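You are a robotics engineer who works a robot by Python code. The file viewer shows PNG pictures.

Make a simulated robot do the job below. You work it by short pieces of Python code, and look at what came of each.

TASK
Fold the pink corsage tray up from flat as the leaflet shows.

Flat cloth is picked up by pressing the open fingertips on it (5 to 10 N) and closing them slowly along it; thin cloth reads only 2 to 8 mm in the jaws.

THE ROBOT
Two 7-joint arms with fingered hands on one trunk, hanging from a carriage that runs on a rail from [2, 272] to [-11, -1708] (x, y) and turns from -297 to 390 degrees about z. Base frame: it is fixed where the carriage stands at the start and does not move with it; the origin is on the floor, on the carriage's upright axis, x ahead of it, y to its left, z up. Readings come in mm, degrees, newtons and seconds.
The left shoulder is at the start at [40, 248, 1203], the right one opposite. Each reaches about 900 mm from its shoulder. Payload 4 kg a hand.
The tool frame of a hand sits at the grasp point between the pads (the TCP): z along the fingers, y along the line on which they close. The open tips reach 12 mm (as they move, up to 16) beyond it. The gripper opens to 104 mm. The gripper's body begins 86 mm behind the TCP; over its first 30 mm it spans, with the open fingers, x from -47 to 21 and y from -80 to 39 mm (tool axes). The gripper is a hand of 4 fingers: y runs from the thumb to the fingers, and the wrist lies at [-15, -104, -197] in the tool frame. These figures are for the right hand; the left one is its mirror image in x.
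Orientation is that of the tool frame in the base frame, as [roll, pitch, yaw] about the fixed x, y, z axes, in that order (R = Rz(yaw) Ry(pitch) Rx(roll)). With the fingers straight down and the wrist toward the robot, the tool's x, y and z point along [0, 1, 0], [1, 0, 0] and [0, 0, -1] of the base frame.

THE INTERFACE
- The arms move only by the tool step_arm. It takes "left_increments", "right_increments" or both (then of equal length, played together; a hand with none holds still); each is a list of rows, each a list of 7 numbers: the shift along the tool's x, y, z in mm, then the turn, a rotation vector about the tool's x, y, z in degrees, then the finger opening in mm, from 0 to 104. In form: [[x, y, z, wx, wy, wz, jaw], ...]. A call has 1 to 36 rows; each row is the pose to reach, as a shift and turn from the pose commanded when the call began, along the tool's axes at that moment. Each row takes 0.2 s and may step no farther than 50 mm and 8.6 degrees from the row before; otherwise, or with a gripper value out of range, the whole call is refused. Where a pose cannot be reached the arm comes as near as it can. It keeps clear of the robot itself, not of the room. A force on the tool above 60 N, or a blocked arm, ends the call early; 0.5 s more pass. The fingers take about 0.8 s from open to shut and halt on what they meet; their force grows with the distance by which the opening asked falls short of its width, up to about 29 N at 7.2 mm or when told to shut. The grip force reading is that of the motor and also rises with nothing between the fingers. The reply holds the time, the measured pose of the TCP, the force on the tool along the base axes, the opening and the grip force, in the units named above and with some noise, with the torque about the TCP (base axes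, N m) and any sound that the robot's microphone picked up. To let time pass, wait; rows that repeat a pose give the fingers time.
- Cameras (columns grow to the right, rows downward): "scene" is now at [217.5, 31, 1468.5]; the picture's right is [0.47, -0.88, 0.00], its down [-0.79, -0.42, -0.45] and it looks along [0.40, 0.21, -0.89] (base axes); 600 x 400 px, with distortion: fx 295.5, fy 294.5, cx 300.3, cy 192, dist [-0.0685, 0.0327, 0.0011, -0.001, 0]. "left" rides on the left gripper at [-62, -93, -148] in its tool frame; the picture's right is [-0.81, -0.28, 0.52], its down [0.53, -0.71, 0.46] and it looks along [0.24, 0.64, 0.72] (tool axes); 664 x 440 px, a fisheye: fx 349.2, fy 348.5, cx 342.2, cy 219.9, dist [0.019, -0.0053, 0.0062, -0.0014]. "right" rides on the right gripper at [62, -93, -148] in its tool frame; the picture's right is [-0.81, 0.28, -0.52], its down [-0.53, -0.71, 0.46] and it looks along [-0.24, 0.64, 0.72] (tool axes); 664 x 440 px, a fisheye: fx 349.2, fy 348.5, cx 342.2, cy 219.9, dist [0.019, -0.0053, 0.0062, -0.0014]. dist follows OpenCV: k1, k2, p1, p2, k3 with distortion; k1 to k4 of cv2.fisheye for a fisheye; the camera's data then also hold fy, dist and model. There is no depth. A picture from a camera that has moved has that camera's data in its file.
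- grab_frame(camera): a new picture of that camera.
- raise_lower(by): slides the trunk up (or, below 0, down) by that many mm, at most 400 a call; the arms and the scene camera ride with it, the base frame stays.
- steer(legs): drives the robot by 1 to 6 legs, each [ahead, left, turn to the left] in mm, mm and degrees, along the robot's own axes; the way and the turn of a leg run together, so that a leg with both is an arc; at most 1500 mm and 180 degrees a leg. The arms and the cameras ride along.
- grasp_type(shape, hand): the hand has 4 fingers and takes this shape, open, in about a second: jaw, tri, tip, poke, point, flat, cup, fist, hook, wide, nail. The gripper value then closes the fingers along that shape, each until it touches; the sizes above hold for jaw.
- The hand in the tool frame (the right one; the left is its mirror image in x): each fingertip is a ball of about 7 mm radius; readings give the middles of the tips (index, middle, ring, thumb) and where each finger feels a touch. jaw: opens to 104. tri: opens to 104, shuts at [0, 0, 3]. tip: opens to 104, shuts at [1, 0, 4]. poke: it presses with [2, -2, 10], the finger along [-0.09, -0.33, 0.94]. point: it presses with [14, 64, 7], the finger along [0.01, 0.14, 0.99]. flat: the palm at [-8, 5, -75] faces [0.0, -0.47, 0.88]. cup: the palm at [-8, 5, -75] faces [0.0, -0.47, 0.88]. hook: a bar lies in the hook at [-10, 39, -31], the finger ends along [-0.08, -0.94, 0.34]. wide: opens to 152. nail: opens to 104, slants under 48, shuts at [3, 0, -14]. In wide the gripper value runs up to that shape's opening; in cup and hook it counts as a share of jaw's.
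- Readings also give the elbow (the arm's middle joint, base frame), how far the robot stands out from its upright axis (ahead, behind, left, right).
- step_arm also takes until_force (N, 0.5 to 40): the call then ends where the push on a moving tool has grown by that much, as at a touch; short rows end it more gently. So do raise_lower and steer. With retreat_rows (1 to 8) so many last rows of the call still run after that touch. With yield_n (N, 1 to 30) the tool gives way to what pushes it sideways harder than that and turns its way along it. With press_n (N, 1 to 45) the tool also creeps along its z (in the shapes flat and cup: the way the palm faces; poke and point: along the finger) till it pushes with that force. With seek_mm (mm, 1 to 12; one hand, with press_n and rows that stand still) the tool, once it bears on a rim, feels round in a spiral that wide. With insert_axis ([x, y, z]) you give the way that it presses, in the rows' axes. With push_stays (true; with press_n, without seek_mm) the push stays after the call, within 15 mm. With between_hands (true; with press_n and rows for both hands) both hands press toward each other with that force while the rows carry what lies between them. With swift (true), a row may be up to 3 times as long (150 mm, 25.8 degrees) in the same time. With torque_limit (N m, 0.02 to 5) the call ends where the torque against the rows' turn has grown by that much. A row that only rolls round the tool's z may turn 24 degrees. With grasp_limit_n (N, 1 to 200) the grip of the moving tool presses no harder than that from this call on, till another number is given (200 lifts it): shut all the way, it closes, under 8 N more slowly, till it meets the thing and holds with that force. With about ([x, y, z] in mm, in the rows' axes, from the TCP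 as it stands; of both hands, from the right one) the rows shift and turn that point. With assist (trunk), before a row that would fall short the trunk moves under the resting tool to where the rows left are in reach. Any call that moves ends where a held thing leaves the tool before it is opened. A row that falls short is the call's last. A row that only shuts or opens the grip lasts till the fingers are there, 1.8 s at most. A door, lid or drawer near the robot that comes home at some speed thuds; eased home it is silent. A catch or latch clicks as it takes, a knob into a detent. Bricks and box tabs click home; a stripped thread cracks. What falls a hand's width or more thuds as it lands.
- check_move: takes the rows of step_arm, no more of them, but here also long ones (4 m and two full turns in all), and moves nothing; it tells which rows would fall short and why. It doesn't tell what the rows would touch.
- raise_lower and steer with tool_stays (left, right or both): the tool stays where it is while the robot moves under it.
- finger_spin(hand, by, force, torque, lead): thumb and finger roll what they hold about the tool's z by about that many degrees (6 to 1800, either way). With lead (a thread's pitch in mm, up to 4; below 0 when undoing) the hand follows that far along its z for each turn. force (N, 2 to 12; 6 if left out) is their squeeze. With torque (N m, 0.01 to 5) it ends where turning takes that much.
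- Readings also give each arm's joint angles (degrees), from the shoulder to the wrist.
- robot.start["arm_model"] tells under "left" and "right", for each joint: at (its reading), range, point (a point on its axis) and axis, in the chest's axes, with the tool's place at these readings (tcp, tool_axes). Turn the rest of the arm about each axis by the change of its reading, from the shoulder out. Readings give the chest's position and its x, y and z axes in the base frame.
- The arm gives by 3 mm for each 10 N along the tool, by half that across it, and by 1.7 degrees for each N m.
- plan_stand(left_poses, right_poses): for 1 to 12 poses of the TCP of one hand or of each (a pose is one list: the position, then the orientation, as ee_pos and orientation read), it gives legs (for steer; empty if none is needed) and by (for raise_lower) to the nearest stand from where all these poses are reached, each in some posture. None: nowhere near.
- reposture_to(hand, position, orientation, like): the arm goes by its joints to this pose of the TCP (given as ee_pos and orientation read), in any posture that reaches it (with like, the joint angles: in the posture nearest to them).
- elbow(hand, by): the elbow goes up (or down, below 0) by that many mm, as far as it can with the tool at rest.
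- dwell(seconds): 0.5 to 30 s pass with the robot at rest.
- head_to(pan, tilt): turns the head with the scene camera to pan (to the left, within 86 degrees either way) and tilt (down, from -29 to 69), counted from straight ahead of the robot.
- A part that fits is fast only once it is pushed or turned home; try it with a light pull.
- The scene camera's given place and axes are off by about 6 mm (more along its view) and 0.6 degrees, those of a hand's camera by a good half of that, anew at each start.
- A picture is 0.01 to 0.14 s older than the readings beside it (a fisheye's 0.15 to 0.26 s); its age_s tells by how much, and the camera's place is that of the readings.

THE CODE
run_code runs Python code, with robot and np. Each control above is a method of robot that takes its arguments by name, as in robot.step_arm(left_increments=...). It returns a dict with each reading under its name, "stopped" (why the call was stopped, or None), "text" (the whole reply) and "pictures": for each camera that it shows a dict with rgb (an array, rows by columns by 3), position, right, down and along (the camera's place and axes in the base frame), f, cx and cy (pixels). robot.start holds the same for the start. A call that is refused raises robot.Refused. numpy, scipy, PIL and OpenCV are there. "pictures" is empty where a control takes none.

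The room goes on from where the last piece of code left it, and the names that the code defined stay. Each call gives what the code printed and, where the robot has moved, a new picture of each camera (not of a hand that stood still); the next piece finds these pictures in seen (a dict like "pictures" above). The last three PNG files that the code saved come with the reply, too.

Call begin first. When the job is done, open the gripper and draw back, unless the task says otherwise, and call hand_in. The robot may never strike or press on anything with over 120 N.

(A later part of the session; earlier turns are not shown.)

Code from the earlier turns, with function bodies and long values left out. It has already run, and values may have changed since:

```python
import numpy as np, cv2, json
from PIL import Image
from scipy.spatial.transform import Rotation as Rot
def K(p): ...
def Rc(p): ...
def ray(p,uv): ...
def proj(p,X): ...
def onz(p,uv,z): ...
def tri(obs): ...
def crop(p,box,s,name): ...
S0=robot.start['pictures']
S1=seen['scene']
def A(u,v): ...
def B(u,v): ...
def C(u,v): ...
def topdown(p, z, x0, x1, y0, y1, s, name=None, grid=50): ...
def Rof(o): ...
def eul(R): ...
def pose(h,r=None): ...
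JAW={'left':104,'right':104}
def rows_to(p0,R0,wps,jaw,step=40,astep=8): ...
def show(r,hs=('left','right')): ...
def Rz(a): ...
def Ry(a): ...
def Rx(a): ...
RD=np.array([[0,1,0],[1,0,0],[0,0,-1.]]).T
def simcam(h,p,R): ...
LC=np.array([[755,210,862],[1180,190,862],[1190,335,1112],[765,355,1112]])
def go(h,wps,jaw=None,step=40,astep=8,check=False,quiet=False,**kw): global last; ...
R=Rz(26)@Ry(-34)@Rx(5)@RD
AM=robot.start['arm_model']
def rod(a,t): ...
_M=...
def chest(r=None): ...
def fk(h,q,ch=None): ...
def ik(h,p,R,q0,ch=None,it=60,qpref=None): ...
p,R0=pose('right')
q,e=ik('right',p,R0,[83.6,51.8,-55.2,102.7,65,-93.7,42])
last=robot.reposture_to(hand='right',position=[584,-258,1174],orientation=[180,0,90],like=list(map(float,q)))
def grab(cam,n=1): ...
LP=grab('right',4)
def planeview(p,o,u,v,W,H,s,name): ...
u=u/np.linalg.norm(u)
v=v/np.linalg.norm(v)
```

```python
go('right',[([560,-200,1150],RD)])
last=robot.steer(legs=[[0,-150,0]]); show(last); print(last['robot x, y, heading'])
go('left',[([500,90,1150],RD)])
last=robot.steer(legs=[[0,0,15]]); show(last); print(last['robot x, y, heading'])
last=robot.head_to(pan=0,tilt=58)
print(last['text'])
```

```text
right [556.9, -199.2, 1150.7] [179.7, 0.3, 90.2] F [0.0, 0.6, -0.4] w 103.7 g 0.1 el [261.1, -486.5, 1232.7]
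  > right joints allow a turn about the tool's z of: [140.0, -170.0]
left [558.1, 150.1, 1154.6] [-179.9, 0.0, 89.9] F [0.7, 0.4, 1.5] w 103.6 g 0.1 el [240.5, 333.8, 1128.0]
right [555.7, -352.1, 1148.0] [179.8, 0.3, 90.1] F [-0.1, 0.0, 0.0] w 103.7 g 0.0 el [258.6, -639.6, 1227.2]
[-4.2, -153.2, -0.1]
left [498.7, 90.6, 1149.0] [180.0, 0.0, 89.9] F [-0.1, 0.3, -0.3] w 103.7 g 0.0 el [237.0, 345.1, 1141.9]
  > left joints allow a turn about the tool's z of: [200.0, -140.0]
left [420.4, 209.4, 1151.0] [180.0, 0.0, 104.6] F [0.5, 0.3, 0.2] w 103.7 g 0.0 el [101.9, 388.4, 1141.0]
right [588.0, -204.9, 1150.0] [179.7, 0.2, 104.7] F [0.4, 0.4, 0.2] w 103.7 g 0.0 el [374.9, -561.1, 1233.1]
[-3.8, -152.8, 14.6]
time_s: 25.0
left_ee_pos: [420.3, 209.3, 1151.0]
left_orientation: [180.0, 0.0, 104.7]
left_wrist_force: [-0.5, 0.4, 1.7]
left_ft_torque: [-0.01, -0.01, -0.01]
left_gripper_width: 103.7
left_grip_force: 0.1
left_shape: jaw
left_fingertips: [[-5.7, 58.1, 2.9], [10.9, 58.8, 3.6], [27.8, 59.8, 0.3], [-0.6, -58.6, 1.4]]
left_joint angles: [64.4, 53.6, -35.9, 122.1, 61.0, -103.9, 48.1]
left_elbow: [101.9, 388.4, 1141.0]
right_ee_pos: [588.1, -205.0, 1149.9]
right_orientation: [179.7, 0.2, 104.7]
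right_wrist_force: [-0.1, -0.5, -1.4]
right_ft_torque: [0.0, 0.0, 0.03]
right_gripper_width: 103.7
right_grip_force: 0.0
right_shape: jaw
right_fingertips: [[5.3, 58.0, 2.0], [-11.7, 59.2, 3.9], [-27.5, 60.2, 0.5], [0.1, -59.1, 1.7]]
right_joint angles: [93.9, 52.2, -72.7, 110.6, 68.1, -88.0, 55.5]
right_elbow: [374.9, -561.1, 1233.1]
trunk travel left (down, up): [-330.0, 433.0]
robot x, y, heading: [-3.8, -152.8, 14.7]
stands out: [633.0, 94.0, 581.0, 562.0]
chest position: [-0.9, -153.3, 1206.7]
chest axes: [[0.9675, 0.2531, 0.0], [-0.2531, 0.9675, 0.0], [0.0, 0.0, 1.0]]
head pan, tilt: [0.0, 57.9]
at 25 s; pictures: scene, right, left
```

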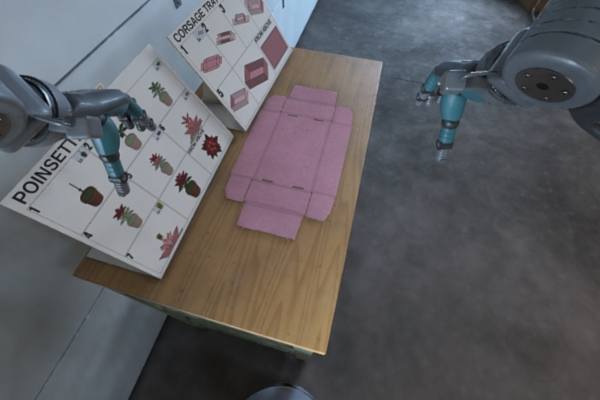

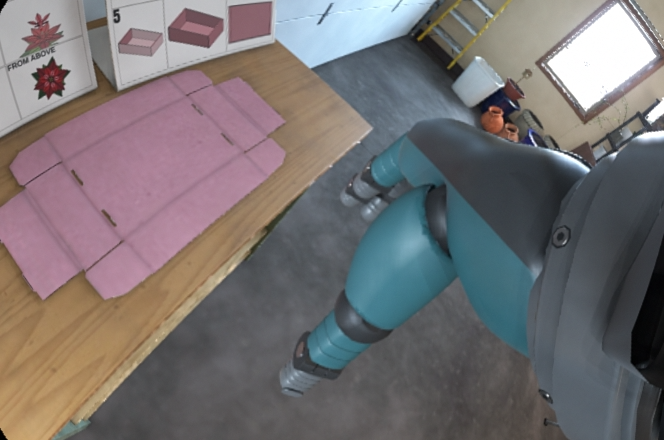

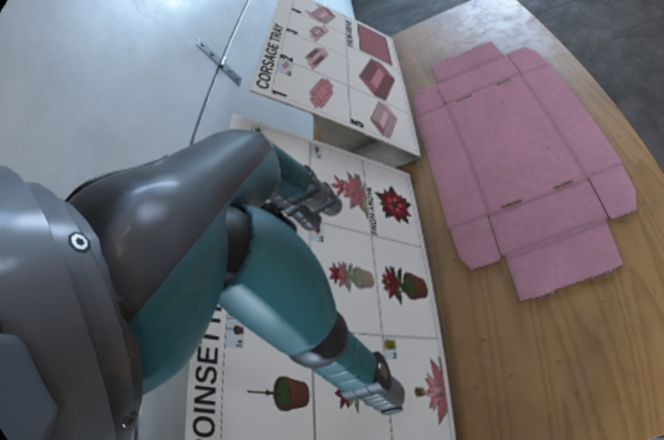

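```python
go('left',[([430,130,1130],Rz(5)@RD)],quiet=True)
go('right',[([600,-60,1080],Rz(70)@RD)],quiet=True)
ims=[]
def both():
    l=grab('left');r=grab('right');c=proj(l,pose('right')[0]+[0,0,30])[0].astype(int)
    a=np.array(Image.fromarray(l['rgb']).crop((c[0]-100,c[1]-100,c[0]+100,c[1]+100)).resize((400,400),Image.BICUBIC))
    b=np.array(Image.fromarray(r['rgb']).crop((220,120,520,420)).resize((400,400),Image.BICUBIC))
    return np.vstack([a,b])
last=robot.grasp_type(shape='nail',hand='right');print(last['right_fingertips'])
for j in (48,24,0):
    go('right',[pose('right')],jaw=j,quiet=True);last=robot.dwell(seconds=0.5);print(j,last['right_fingertips'],last['right_gripper_width']);ims.append(both())
Image.fromarray(np.hstack(ims)).save('a.png')
```

```text
[[1.2, 58.5, 2.8], [-9.1, -2.1, -44.9], [-24.5, -7.9, -50.8], [0.1, -59.1, 1.7]]
48 [[2.1, 31.0, -14.3], [-7.6, -3.9, -45.6], [-25.3, -7.7, -55.5], [1.0, -31.4, -13.7]] 48.1
24 [[2.1, 19.3, -13.2], [-9.2, -4.6, -48.0], [-25.1, -7.2, -55.7], [3.2, -19.8, -14.5]] 24.0
0 [[4.4, 2.7, -14.6], [-7.8, -4.6, -52.0], [-25.1, -7.9, -60.7], [2.8, -5.7, -14.6]] 0.0
at 35 s; pictures: scene, right, left, a.png
```

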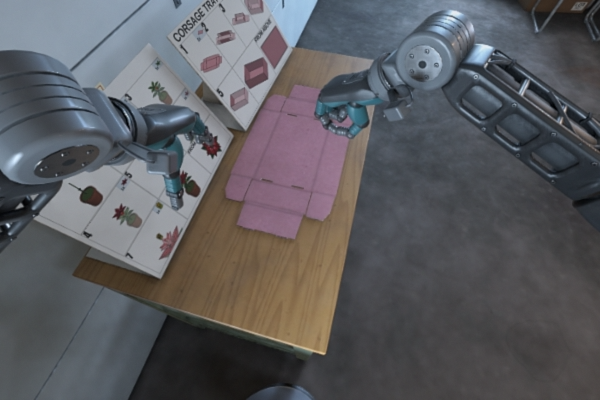

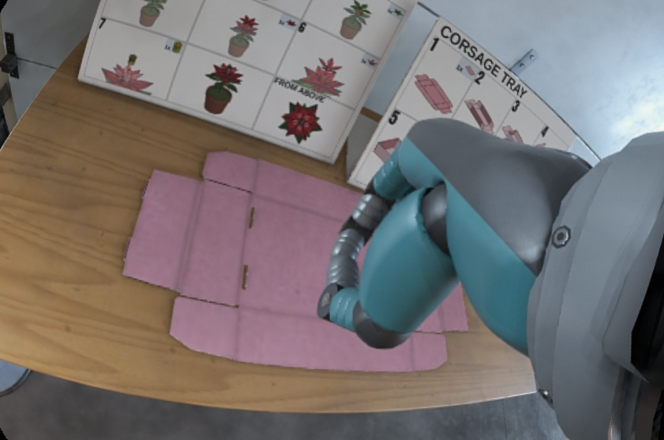

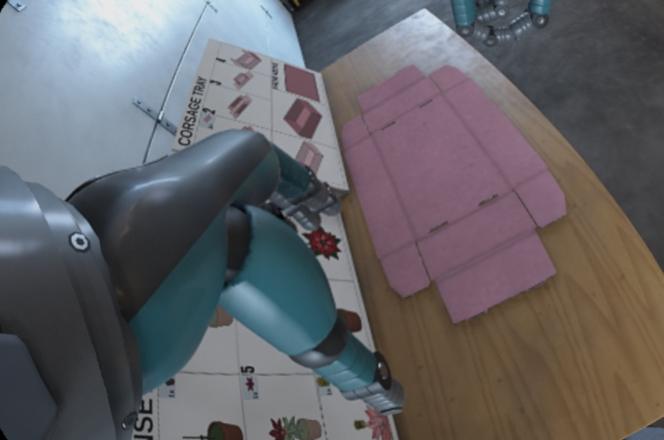

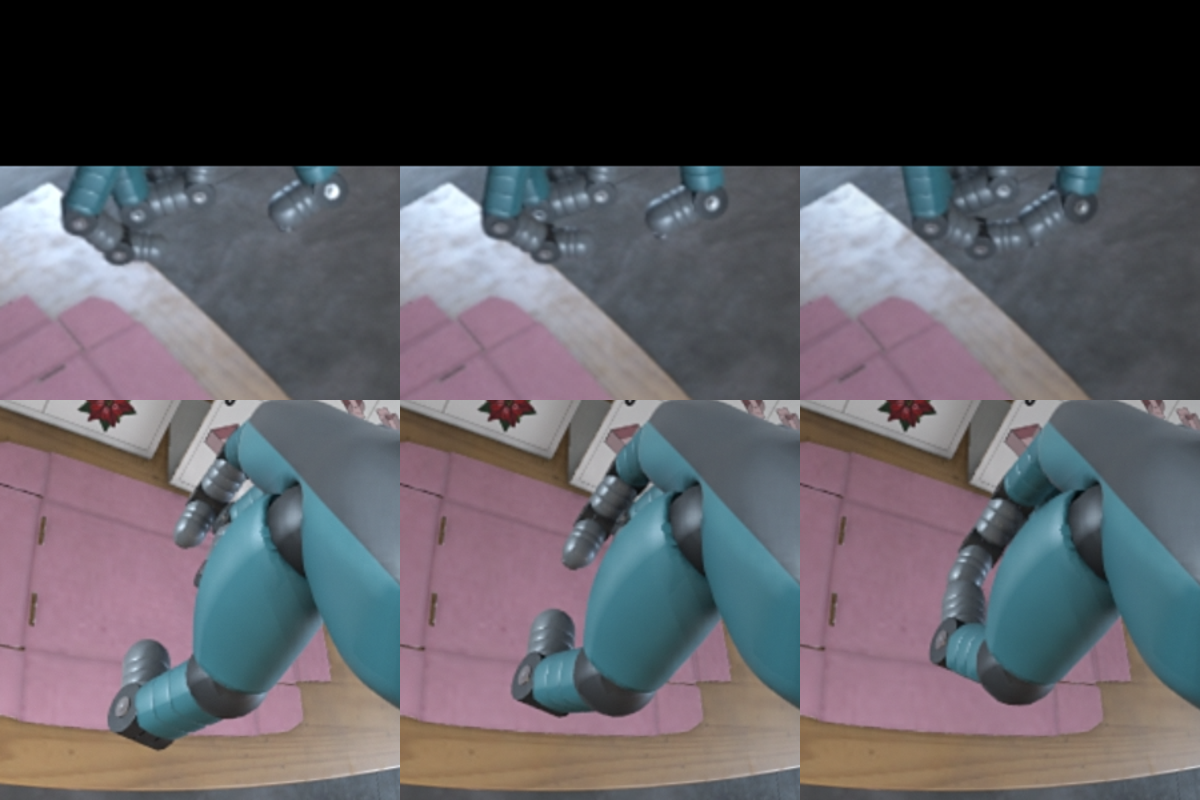

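```python
go('right',[([560,-220,1100],Rz(40)@RD)],jaw=48,quiet=True)
def tips(h,r=None):
    r=r or last;p,R=pose(h,r);return p+np.array(r[h+'_fingertips'])@R.T
def rel(h,d,jaw=None,step=40,**kw):
    p,R=pose(h);return go(h,[(p+np.array(d,float),R)],jaw=jaw,step=step,**kw)
go('left',[([370,40,1000],RD),([370,40,892],RD)])
rel('left',[0,0,-30],step=1.5,until_force=2.5);print(tips('left'))
last=robot.dwell(seconds=0.6);print(last['text'])
```

```text
left [373.0, 40.0, 890.7] [179.8, 0.0, 90.0] F [0.8, -0.3, 0.1] w 103.7 g 0.1 el [80.6, 345.8, 1029.1]
  > left joints allow a turn about the tool's z of: [240.0, -40.0]
left [372.2, 41.2, 861.1] [179.8, 0.0, 90.1] F [-0.4, 0.4, -0.1] w 103.7 g 0.1 el [71.1, 347.0, 1020.1]
  > left joints allow a turn about the tool's z of: [240.0, -40.0]
[[430.3  35.6 858.4]
 [431.   52.2 857.7]
 [432.   69.1 861. ]
 [313.6  40.5 859.5]]
time_s: 43.4
left_ee_pos: [372.4, 41.4, 861.0]
left_orientation: [179.8, 0.0, 90.1]
left_wrist_force: [0.4, -0.2, 0.3]
left_mean force: [0.06, -0.21, 0.04]
left_ft_torque: [-0.01, -0.01, 0.01]
left_gripper_width: 103.7
left_grip_force: 0.0
left_shape: jaw
left_fingertips: [[-5.7, 58.1, 2.9], [10.9, 58.8, 3.6], [27.8, 59.8, 0.3], [-0.6, -58.6, 1.4]]
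left_joint angles: [37.2, 46.9, -66.2, 132.3, 20.7, -80.0, 60.6]
left_elbow: [71.1, 347.0, 1020.1]
right_ee_pos: [559.0, -221.6, 1101.3]
right_orientation: [-180.0, -0.2, 129.8]
right_wrist_force: [0.8, 0.6, 0.3]
right_mean force: [0.15, -0.27, 0.37]
right_ft_torque: [-0.02, -0.01, 0.0]
right_gripper_width: 48.5
right_grip_force: 0.0
right_shape: nail
right_fingertips: [[0.6, 30.8, -14.1], [-7.6, -4.2, -46.3], [-25.0, -6.8, -54.3], [1.4, -31.2, -14.4]]
right_joint angles: [84.7, 62.7, -69.2, 116.8, 77.6, -72.8, 29.5]
right_elbow: [341.9, -606.4, 1202.8]
trunk travel left (down, up): [-330.0, 433.0]
robot x, y, heading: [-3.8, -152.8, 14.7]
stands out: [588.0, 94.0, 541.0, 599.0]
chest position: [-2.8, -152.6, 1207.3]
chest axes: [[0.9675, 0.2531, 0.0], [-0.2531, 0.9675, 0.0], [0.0, 0.0, 1.0]]
head pan, tilt: [0.0, 58.0]
at 43 s; pictures: scene, right, left
```

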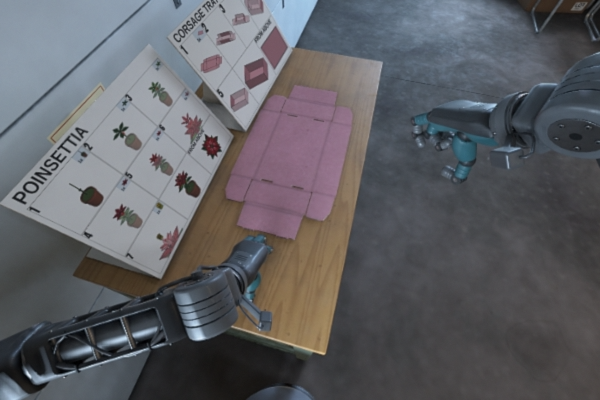

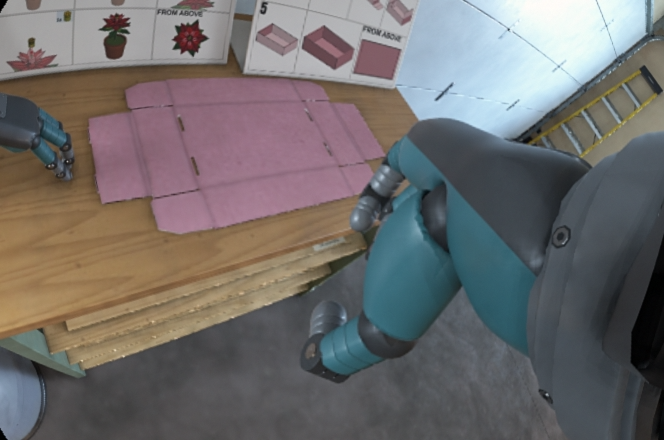

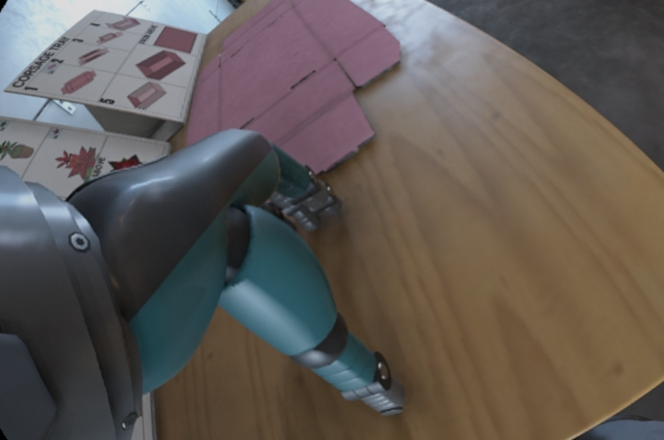

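```python
rel('left',[0,0,-20],step=1,until_force=2.5);print(tips('left'))
last=robot.dwell(seconds=0.6);print(last['text'])
```

```text
STOP: stopped in row 4 (left hand): the force on the tool changed by as much as was asked; the commanded pose now lies on the row's line, as far along as the tool got
left [372.6, 41.4, 860.6] [179.7, 0.0, 90.1] F [-0.6, -0.8, 0.7] w 103.7 g 0.0 el [67.7, 346.2, 1022.9]
  > left_touch: [-, [8.0, 61.4, 12.0], -, -]
  > left joints allow a turn about the tool's z of: [240.0, -40.0]
  > stopped in row 4 (left hand): the force on the tool changed by as much as was asked; the commanded pose now lies on the row's line, as far along as the tool got
[[430.7  35.8 858. ]
 [431.4  52.4 857.3]
 [432.4  69.3 860.6]
 [314.   40.7 858.9]]
time_s: 45.3
left_ee_pos: [372.7, 41.4, 860.6]
left_orientation: [179.7, 0.0, 90.1]
left_wrist_force: [-0.1, -0.1, 1.0]
left_mean force: [-0.19, -0.21, 0.67]
left_ft_torque: [-0.03, -0.03, -0.03]
left_gripper_width: 103.7
left_grip_force: 0.1
left_shape: jaw
left_fingertips: [[-5.7, 58.1, 2.9], [10.9, 58.8, 3.6], [27.8, 59.8, 0.3], [-0.6, -58.6, 1.4]]
left_touch: [-, [8.3, 61.9, 11.5], -, -]
left_joint angles: [37.1, 46.8, -66.2, 132.2, 20.6, -79.9, 60.6]
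left_elbow: [67.7, 346.2, 1022.9]
right_ee_pos: [559.0, -221.6, 1101.3]
right_orientation: [-180.0, -0.2, 129.8]
right_wrist_force: [-0.2, 0.2, 0.7]
right_mean force: [-0.18, 0.27, 0.12]
right_ft_torque: [0.02, 0.01, -0.02]
right_gripper_width: 48.5
right_grip_force: 0.1
right_shape: nail
right_fingertips: [[0.6, 30.8, -14.1], [-7.6, -4.2, -46.3], [-25.0, -6.8, -54.3], [1.4, -31.2, -14.4]]
right_joint angles: [84.7, 62.7, -69.2, 116.8, 77.6, -72.8, 29.5]
right_elbow: [341.9, -606.4, 1202.8]
trunk travel left (down, up): [-330.0, 433.0]
robot x, y, heading: [-3.8, -152.8, 14.7]
stands out: [588.0, 94.0, 541.0, 599.0]
chest position: [-2.8, -152.6, 1207.3]
chest axes: [[0.9675, 0.2531, 0.0], [-0.2531, 0.9675, 0.0], [0.0, 0.0, 1.0]]
head pan, tilt: [0.0, 58.0]
at 45 s; pictures: scene
```

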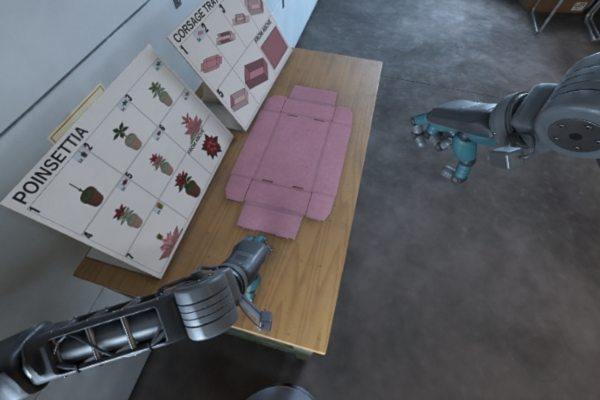

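```python
CAL=[]
def snap(cams=('left','right','scene')):
    for c in cams:
        p=grab(c,2);CAL.append((c,p))
snap()
rel('left',[0,0,100],quiet=True);snap(('left',))
go('left',[([560,110,980],Rz(20)@RD)],quiet=True);snap(('left',))
go('left',[([600,130,1000],Rz(-20)@RD)],quiet=True);snap(('left',))
go('left',[([690,75,950],RD)],quiet=True);snap(('left',))
go('right',[([600,-150,960],Rz(30)@RD)],quiet=True);snap(('right',))
go('right',[([640,-170,940],Rz(80)@RD)],quiet=True);snap(('right',))
go('right',[([500,-160,1000],Rz(0)@RD)],quiet=True);snap(('right',))
go('left',[([690,59,885],RD)])
rel('left',[0,0,-30],step=1,until_force=2.5);print(tips('left'))
last=robot.dwell(seconds=0.6);show(last)
```

```text
left [690.1, 58.8, 885.6] [-179.9, 0.1, 90.0] F [0.7, 0.6, 0.6] w 103.6 g 0.0 el [254.7, 197.1, 1076.8]
  > left joints allow a turn about the tool's z of: [50.0, -60.0]
STOP: stopped in row 25 (left hand): the force on the tool changed by as much as was asked; the commanded pose now lies on the row's line, as far along as the tool got
left [690.8, 58.9, 863.9] [-180.0, 0.2, 90.0] F [-0.3, 0.3, 1.4] w 103.6 g 0.1 el [254.1, 190.2, 1068.0]
  > left_touch: [-, [9.2, 61.5, 11.3], -, -]
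  > left joints allow a turn about the tool's z of: [50.0, -60.0]
  > stopped in row 25 (left hand): the force on the tool changed by as much as was asked; the commanded pose now lies on the row's line, as far along as the tool got
[[748.9  53.2 861. ]
 [749.6  69.8 860.3]
 [750.6  86.7 863.5]
 [632.2  58.3 862.5]]
left [690.3, 58.5, 864.1] [-179.9, 0.2, 90.0] F [-0.5, -0.6, 0.6] w 104.0 g 0.0 el [252.8, 190.4, 1066.5]
right [500.2, -159.6, 1001.0] [179.6, 0.3, 89.5] F [-0.2, 0.5, 0.2] w 48.5 g 0.1 el [389.8, -525.2, 1164.0]
at 63 s; pictures: scene, right, left
```

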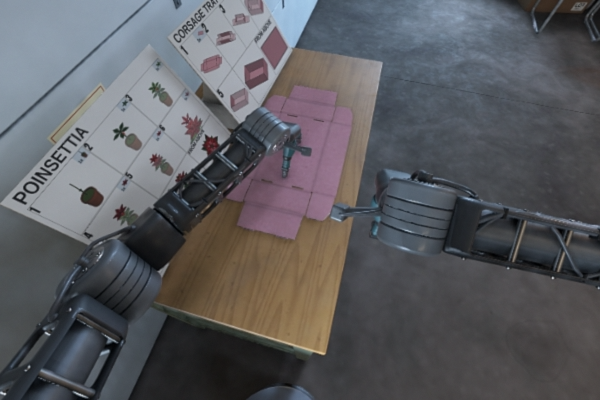

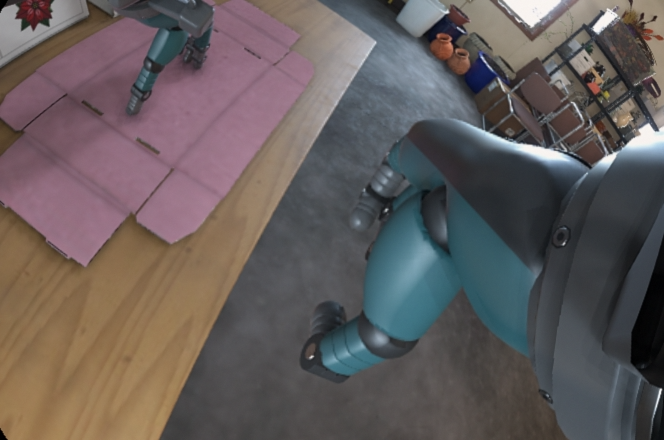

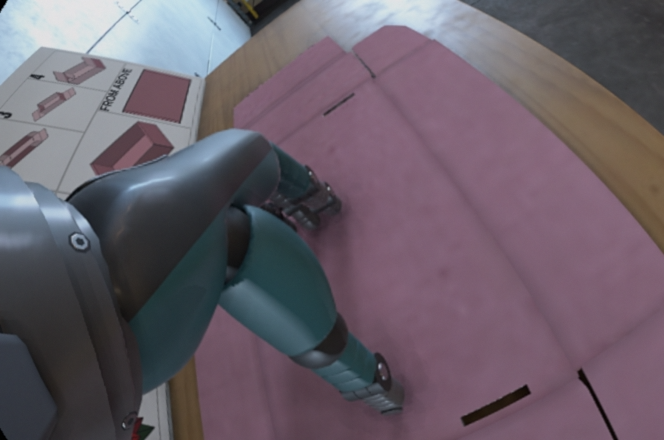

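```python
snap(('left','right'))
ims=[topdown(p,852,440,1020,-120,240,1,grid=50) for c,p in CAL]
while len(ims)%4: ims.append(np.zeros_like(ims[0]))
Image.fromarray(np.vstack([np.hstack(ims[i:i+4]) for i in range(0,len(ims),4)])).save('a.png')
print([c for c,p in CAL])
```

```text
['left', 'right', 'scene', 'left', 'left', 'left', 'left', 'right', 'right', 'right', 'left', 'right']
at 63 s; pictures: a.png
```

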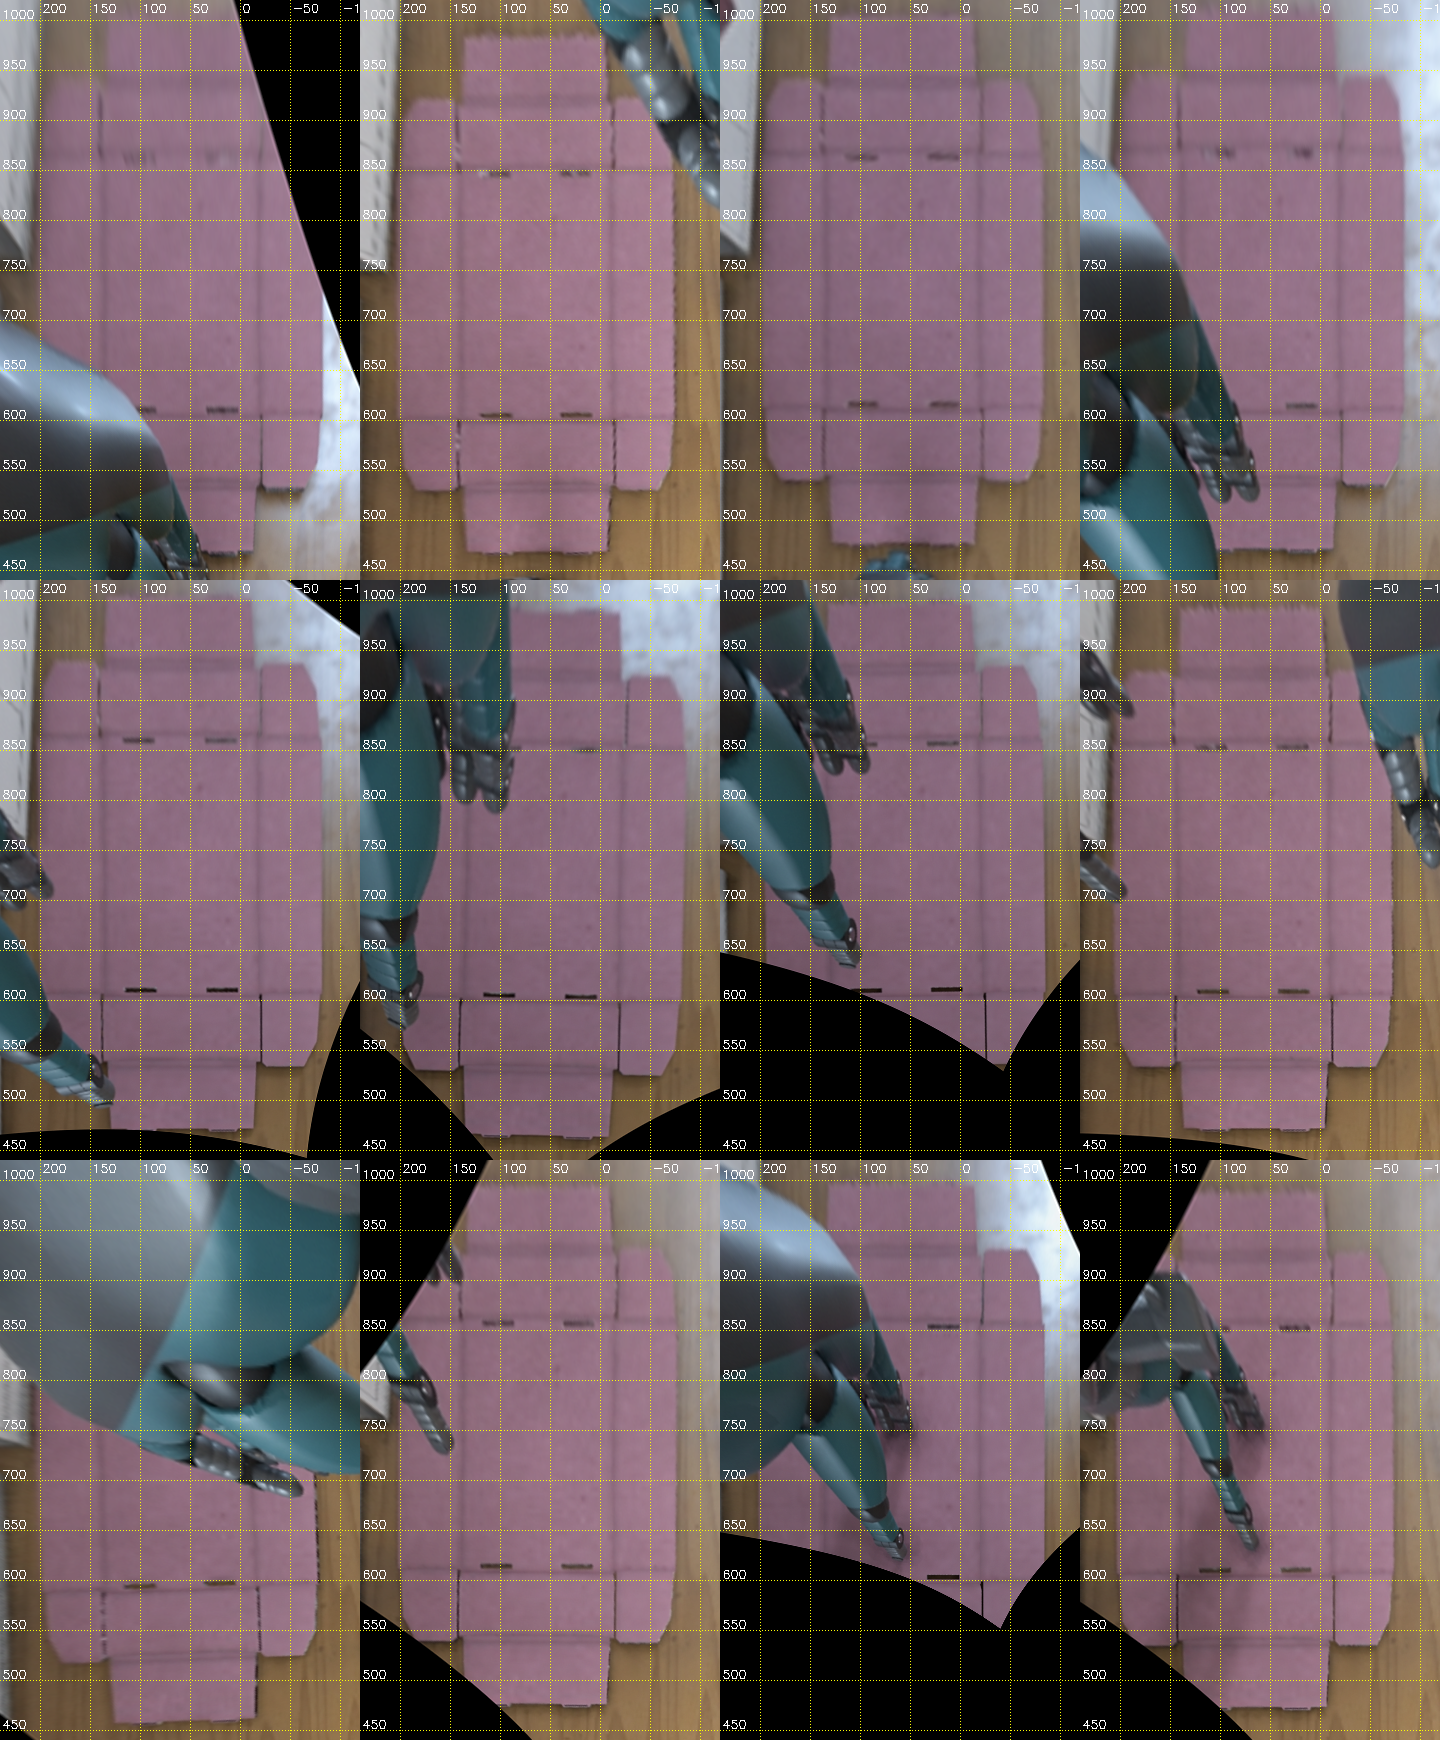

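```python
from scipy.optimize import least_squares
CAL+= [(c,S0[c]) for c in S0]+[('scene',S1)]
def feat(im):
    im=im.astype(np.float32)+2;f=(im[...,2]+0.3*im[...,0])/(1.3*im[...,1]);return f
s=2;x0,x1,y0,y1=420,1040,-130,250
TD=[topdown(p,852,x0,x1,y0,y1,s,grid=0) for c,p in CAL]
def lab(im):
    f=cv2.cvtColor(im,cv2.COLOR_RGB2LAB).astype(np.float32);f[...,0]*=0.6;return f
ref=4
kp=[(610,101),(610,18),(860,101),(860,18),(604,138),(604,-21),(865,140),(865,-21),(534,-21),(534,-68),(472,-16),(472,133),(935,-16),(937,141),(935,-68),(938,188),(536,137)]
obs=[]
for j,(x,y) in enumerate(kp):
    r,c=int((x1-x)*s),int((y1-y)*s);hw=24 if j>3 else 40
    T=lab(TD[ref])[r-24:r+24,c-hw:c+hw]
    for i,(cn,p) in enumerate(CAL):
        W=lab(TD[i])[r-24-40:r+24+40,c-hw-30:c+hw+30]
        m=cv2.matchTemplate(W,T,cv2.TM_CCOEFF_NORMED);_,mx,_,loc=cv2.minMaxLoc(m)
        if mx>0.8 and 0<loc[0]<60 and 0<loc[1]<80:
            X=[x-(loc[1]-40)/s,y-(loc[0]-30)/s,852];obs.append((i,j,proj(p,X)[0]))
print(len(obs),np.bincount([o[0] for o in obs]),np.bincount([o[1] for o in obs]))
cn=['left','right','scene']
def adj(p,o):
    p=dict(p);M=Rc(p);p['position']=np.array(p['position'])+M@o[:3];M=M@Rot.from_rotvec(o[3:],degrees=True).as_matrix();p['right'],p['down'],p['along']=M.T;return p
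def resf(v):
    o=v[:18].reshape(3,6);X=np.c_[v[18:].reshape(-1,2),np.full(len(kp),852.2)]
    U=[proj(adj(p,o[cn.index(c)]),X) for c,p in CAL]
    return np.r_[np.concatenate([U[i][j]-uv for i,j,uv in obs]),(o/np.array([[4]*3+[.4]*3,[4]*3+[.4]*3,[6]*3+[.6]*3])).ravel()]
sol=least_squares(resf,np.r_[np.zeros(18),np.array(kp,float).ravel()],loss='soft_l1')
OFF=dict(zip(cn,sol.x[:18].reshape(3,6)));print({k:np.round(v,2).tolist() for k,v in OFF.items()});print(sol.x[18:].reshape(-1,2));print(np.percentile(np.abs(sol.fun[:-18]),[50,75,90,99]))
ims=[topdown(adj(p,OFF[c]),852,440,1020,-120,240,1,grid=50) for c,p in CAL[:12]]
Image.fromarray(np.vstack([np.hstack(ims[i:i+4]) for i in range(0,len(ims),4)])).save('a.png')
```

```text
168 [ 7 12 13 10 17  9  6 13  7 12  6 10 13 11  9 13] [12 16  8 13 11 15 11 12 13 11 11  2  6  9  8  9  1]
{'left': [-1.97, 0.13, 1.51, -0.3, 0.24, 0.08], 'right': [5.15, 8.87, -4.06, 0.27, -0.03, 0.28], 'scene': [-3.12, 4.14, -2.49, -0.16, -0.12, -0.02]}
[[606.9 102.3]
 [606.   18.5]
 [853.7 100.3]
 [852.9  17.3]
 [601.1 139. ]
 [599.9 -20.6]
 [858.5 138.9]
 [858.2 -20.2]
 [531.4 -20. ]
 [531.1 -68.2]
 [469.5 -14.9]
 [467.2 134.1]
 [926.  -16.2]
 [929.  140.3]
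 [926.4 -69. ]
 [929.3 185.6]
 [534.9 138.2]]
[0.6 1.3 2.8 7.8]
at 63 s; pictures: a.png
```

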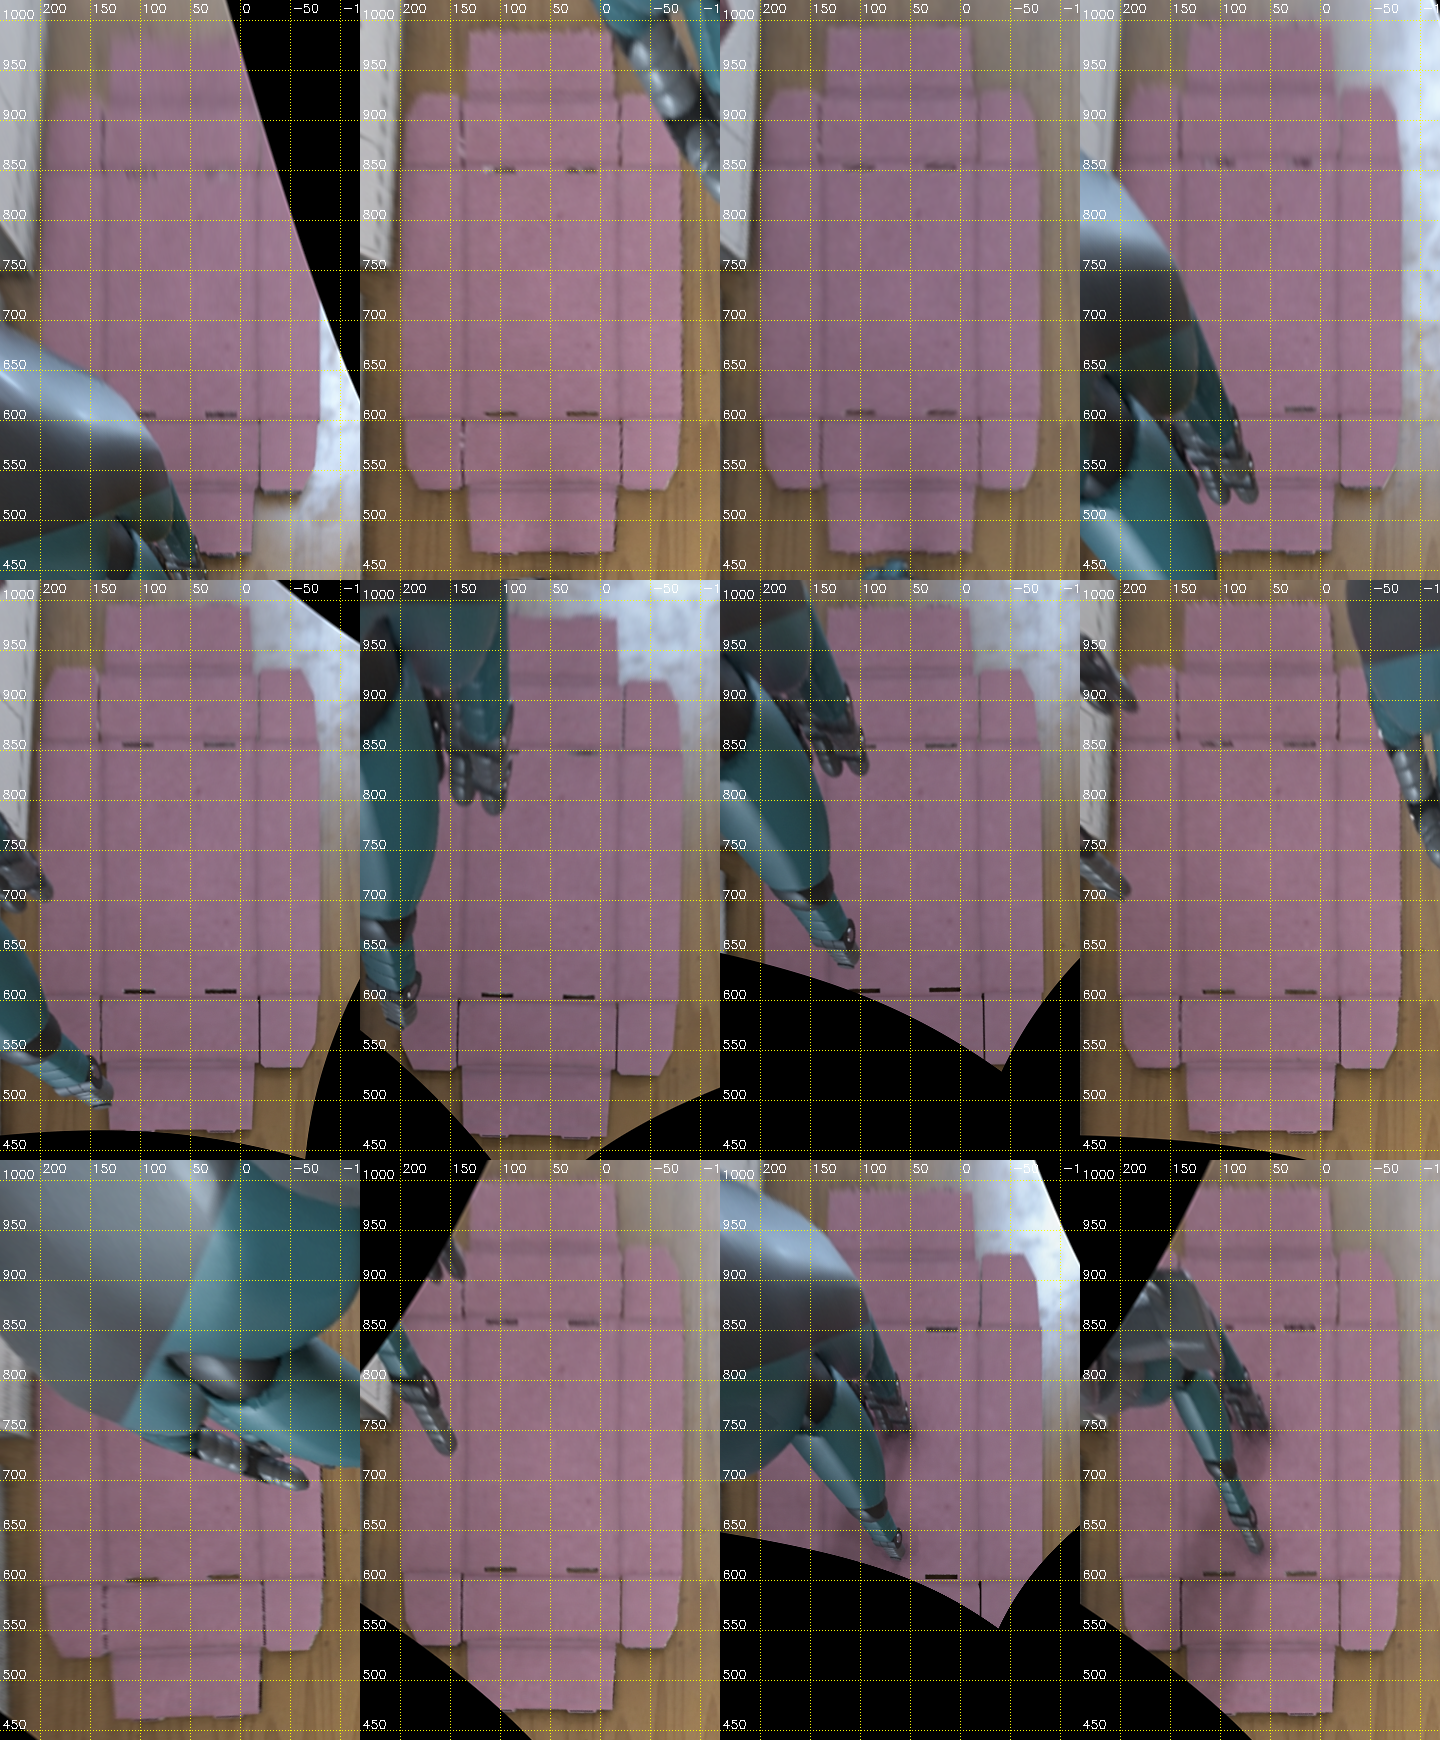

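```python
def grab(cam,n=1,raw=False):
    ims=[]
    for i in range(n):
        g=robot.grab_frame(camera=cam); p=g['pictures'][cam]; ims.append(np.array(p['rgb'],float))
    p=dict(p); p['rgb']=np.mean(ims,0).round().astype(np.uint8); return p if raw else adj(p,OFF[cam])
def draw(p,P,col,r=7,s=1,im=None,off=(0,0)):
    for X in np.array(P).reshape(-1,3):
        u=proj(p,X)[0];rr=p['f']*r/np.linalg.norm(X-p['position'])
        cv2.circle(im,(int(((u[0]-off[0]+.5)*s)*8),int(((u[1]-off[1]+.5)*s)*8)),int(rr*s*8),col,1,cv2.LINE_AA,3)
out=[]
for c,box in (('left',(250,140,450,440)),('right',(260,140,460,440)),('right',(80,0,280,300))):
    p=grab(c,2,raw=True);im=np.array(Image.fromarray(p['rgb']).crop(box).resize((600,900),Image.BICUBIC))
    for h in AM:
        draw(p,tips(h),(255,255,0),7,3,im,box[:2]);draw(adj(p,OFF[c]),tips(h),(255,0,0),7,3,im,box[:2])
    out.append(im)
Image.fromarray(np.hstack(out)).save('a.png')
topdown(adj(CAL[5][1],OFF['left']),852,450,660,-100,210,4,'b.png',grid=10000)
topdown(adj(CAL[7][1],OFF['right']),852,450,660,-100,210,4,'c.png',grid=10000);
```

```text
at 63 s; pictures: a.png, b.png, c.png
```

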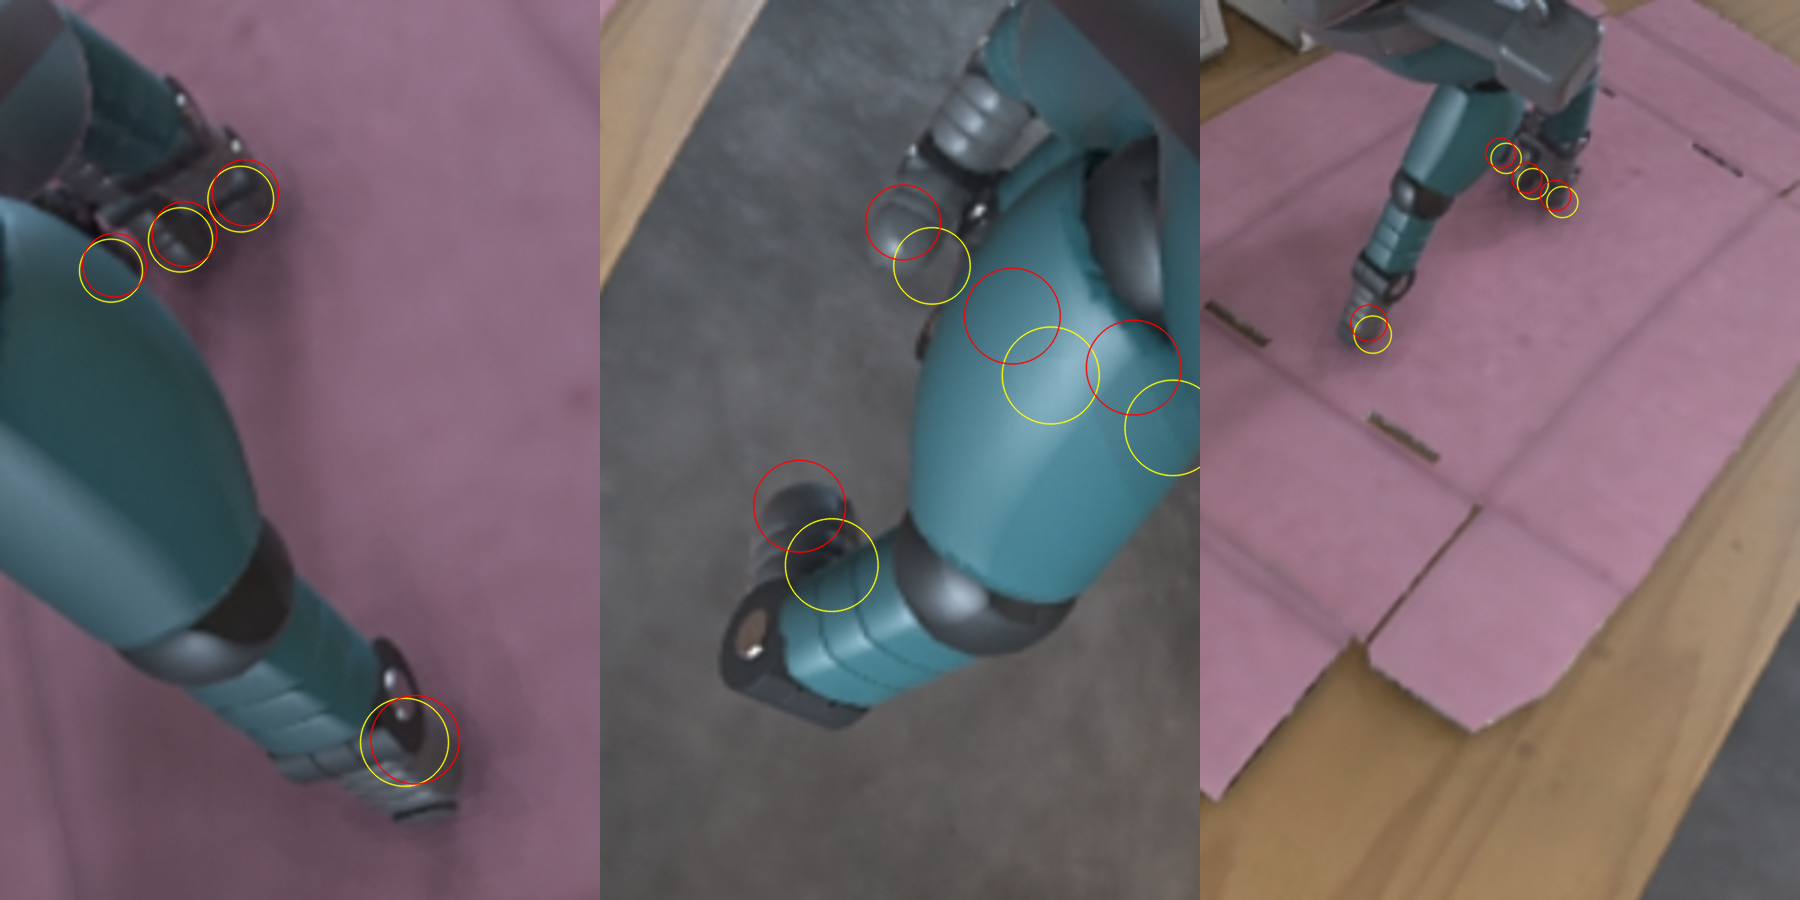

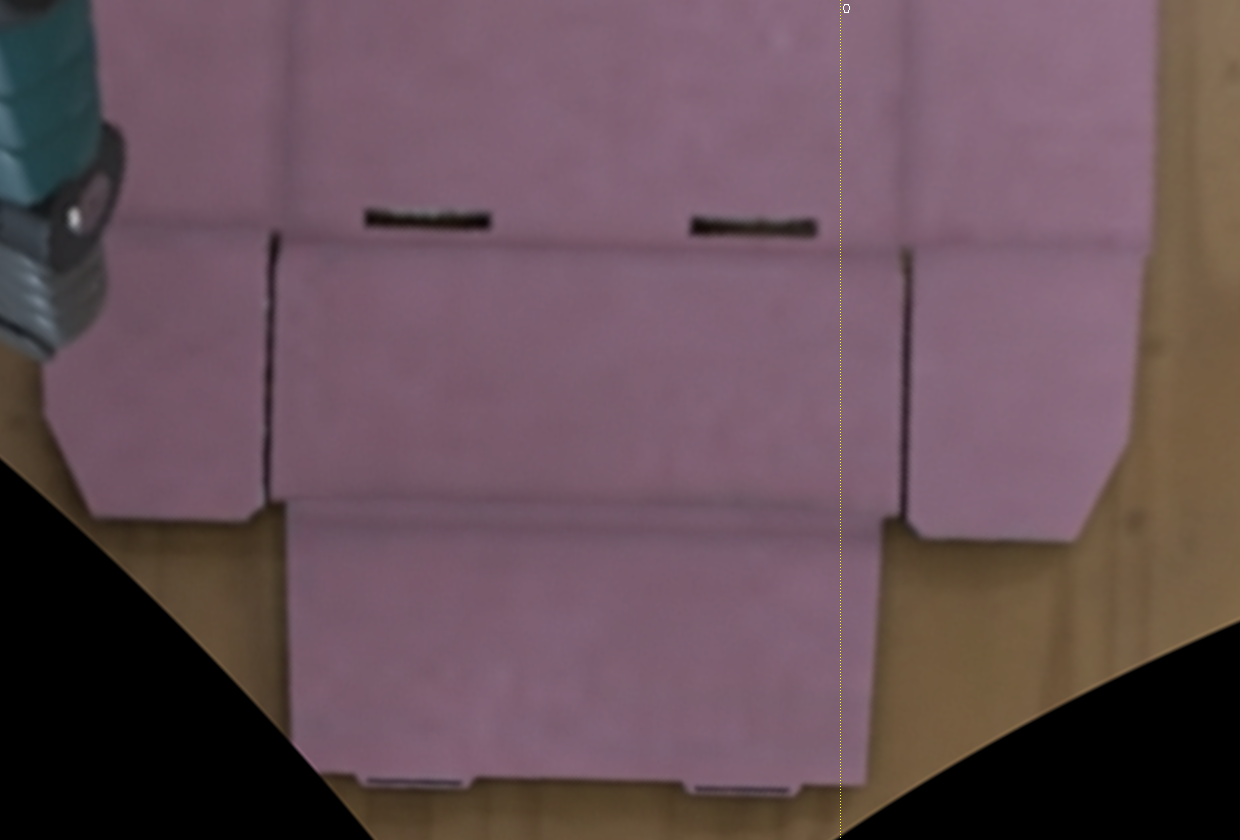

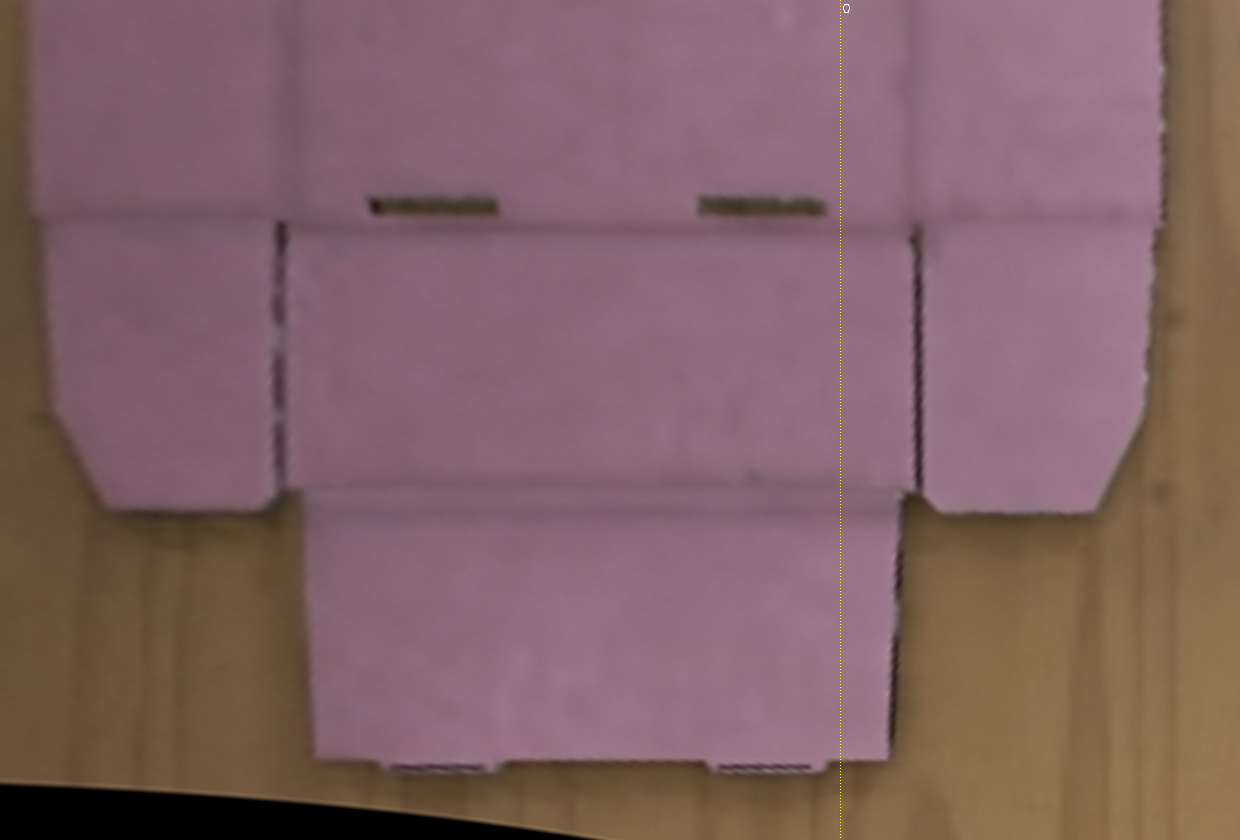

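```python
go('right',[([500,-260,1000],Rz(30)@RD)],quiet=True)
p,R=pose('left')
go('left',[(p,Ry(-0.9)@RD)],quiet=True)
p,R=pose('left')
go('left',[(p,R)]*4,press_n=6);print(last.get('left_mean force'))
p,R=pose('left')
go('left',[(p+[-50,-25,0],R)],step=6,press_n=6)
```

```text
left [690.9, 58.3, 862.6] [178.4, -0.2, 90.2] F [-3.0, -0.2, 7.0] w 103.9 g 0.1 el [250.7, 192.6, 1058.7]
  > left_touch: [-, [9.3, 59.7, 12.1], -, [0.3, -60.0, 9.2]]
  > left joints allow a turn about the tool's z of: [50.0, -60.0]
[-1.61, 0.68, 4.89]
left [644.0, 35.1, 863.0] [178.4, -0.2, 90.1] F [2.6, 1.9, 5.5] w 99.6 g 0.1 el [223.9, 219.5, 1040.0]
  > left_touch: [-, [8.9, 62.6, 10.9], -, [-1.7, -60.2, 8.0]]
  > left joints allow a turn about the tool's z of: [80.0, -80.0]
at 69 s; pictures: scene, right, left
```

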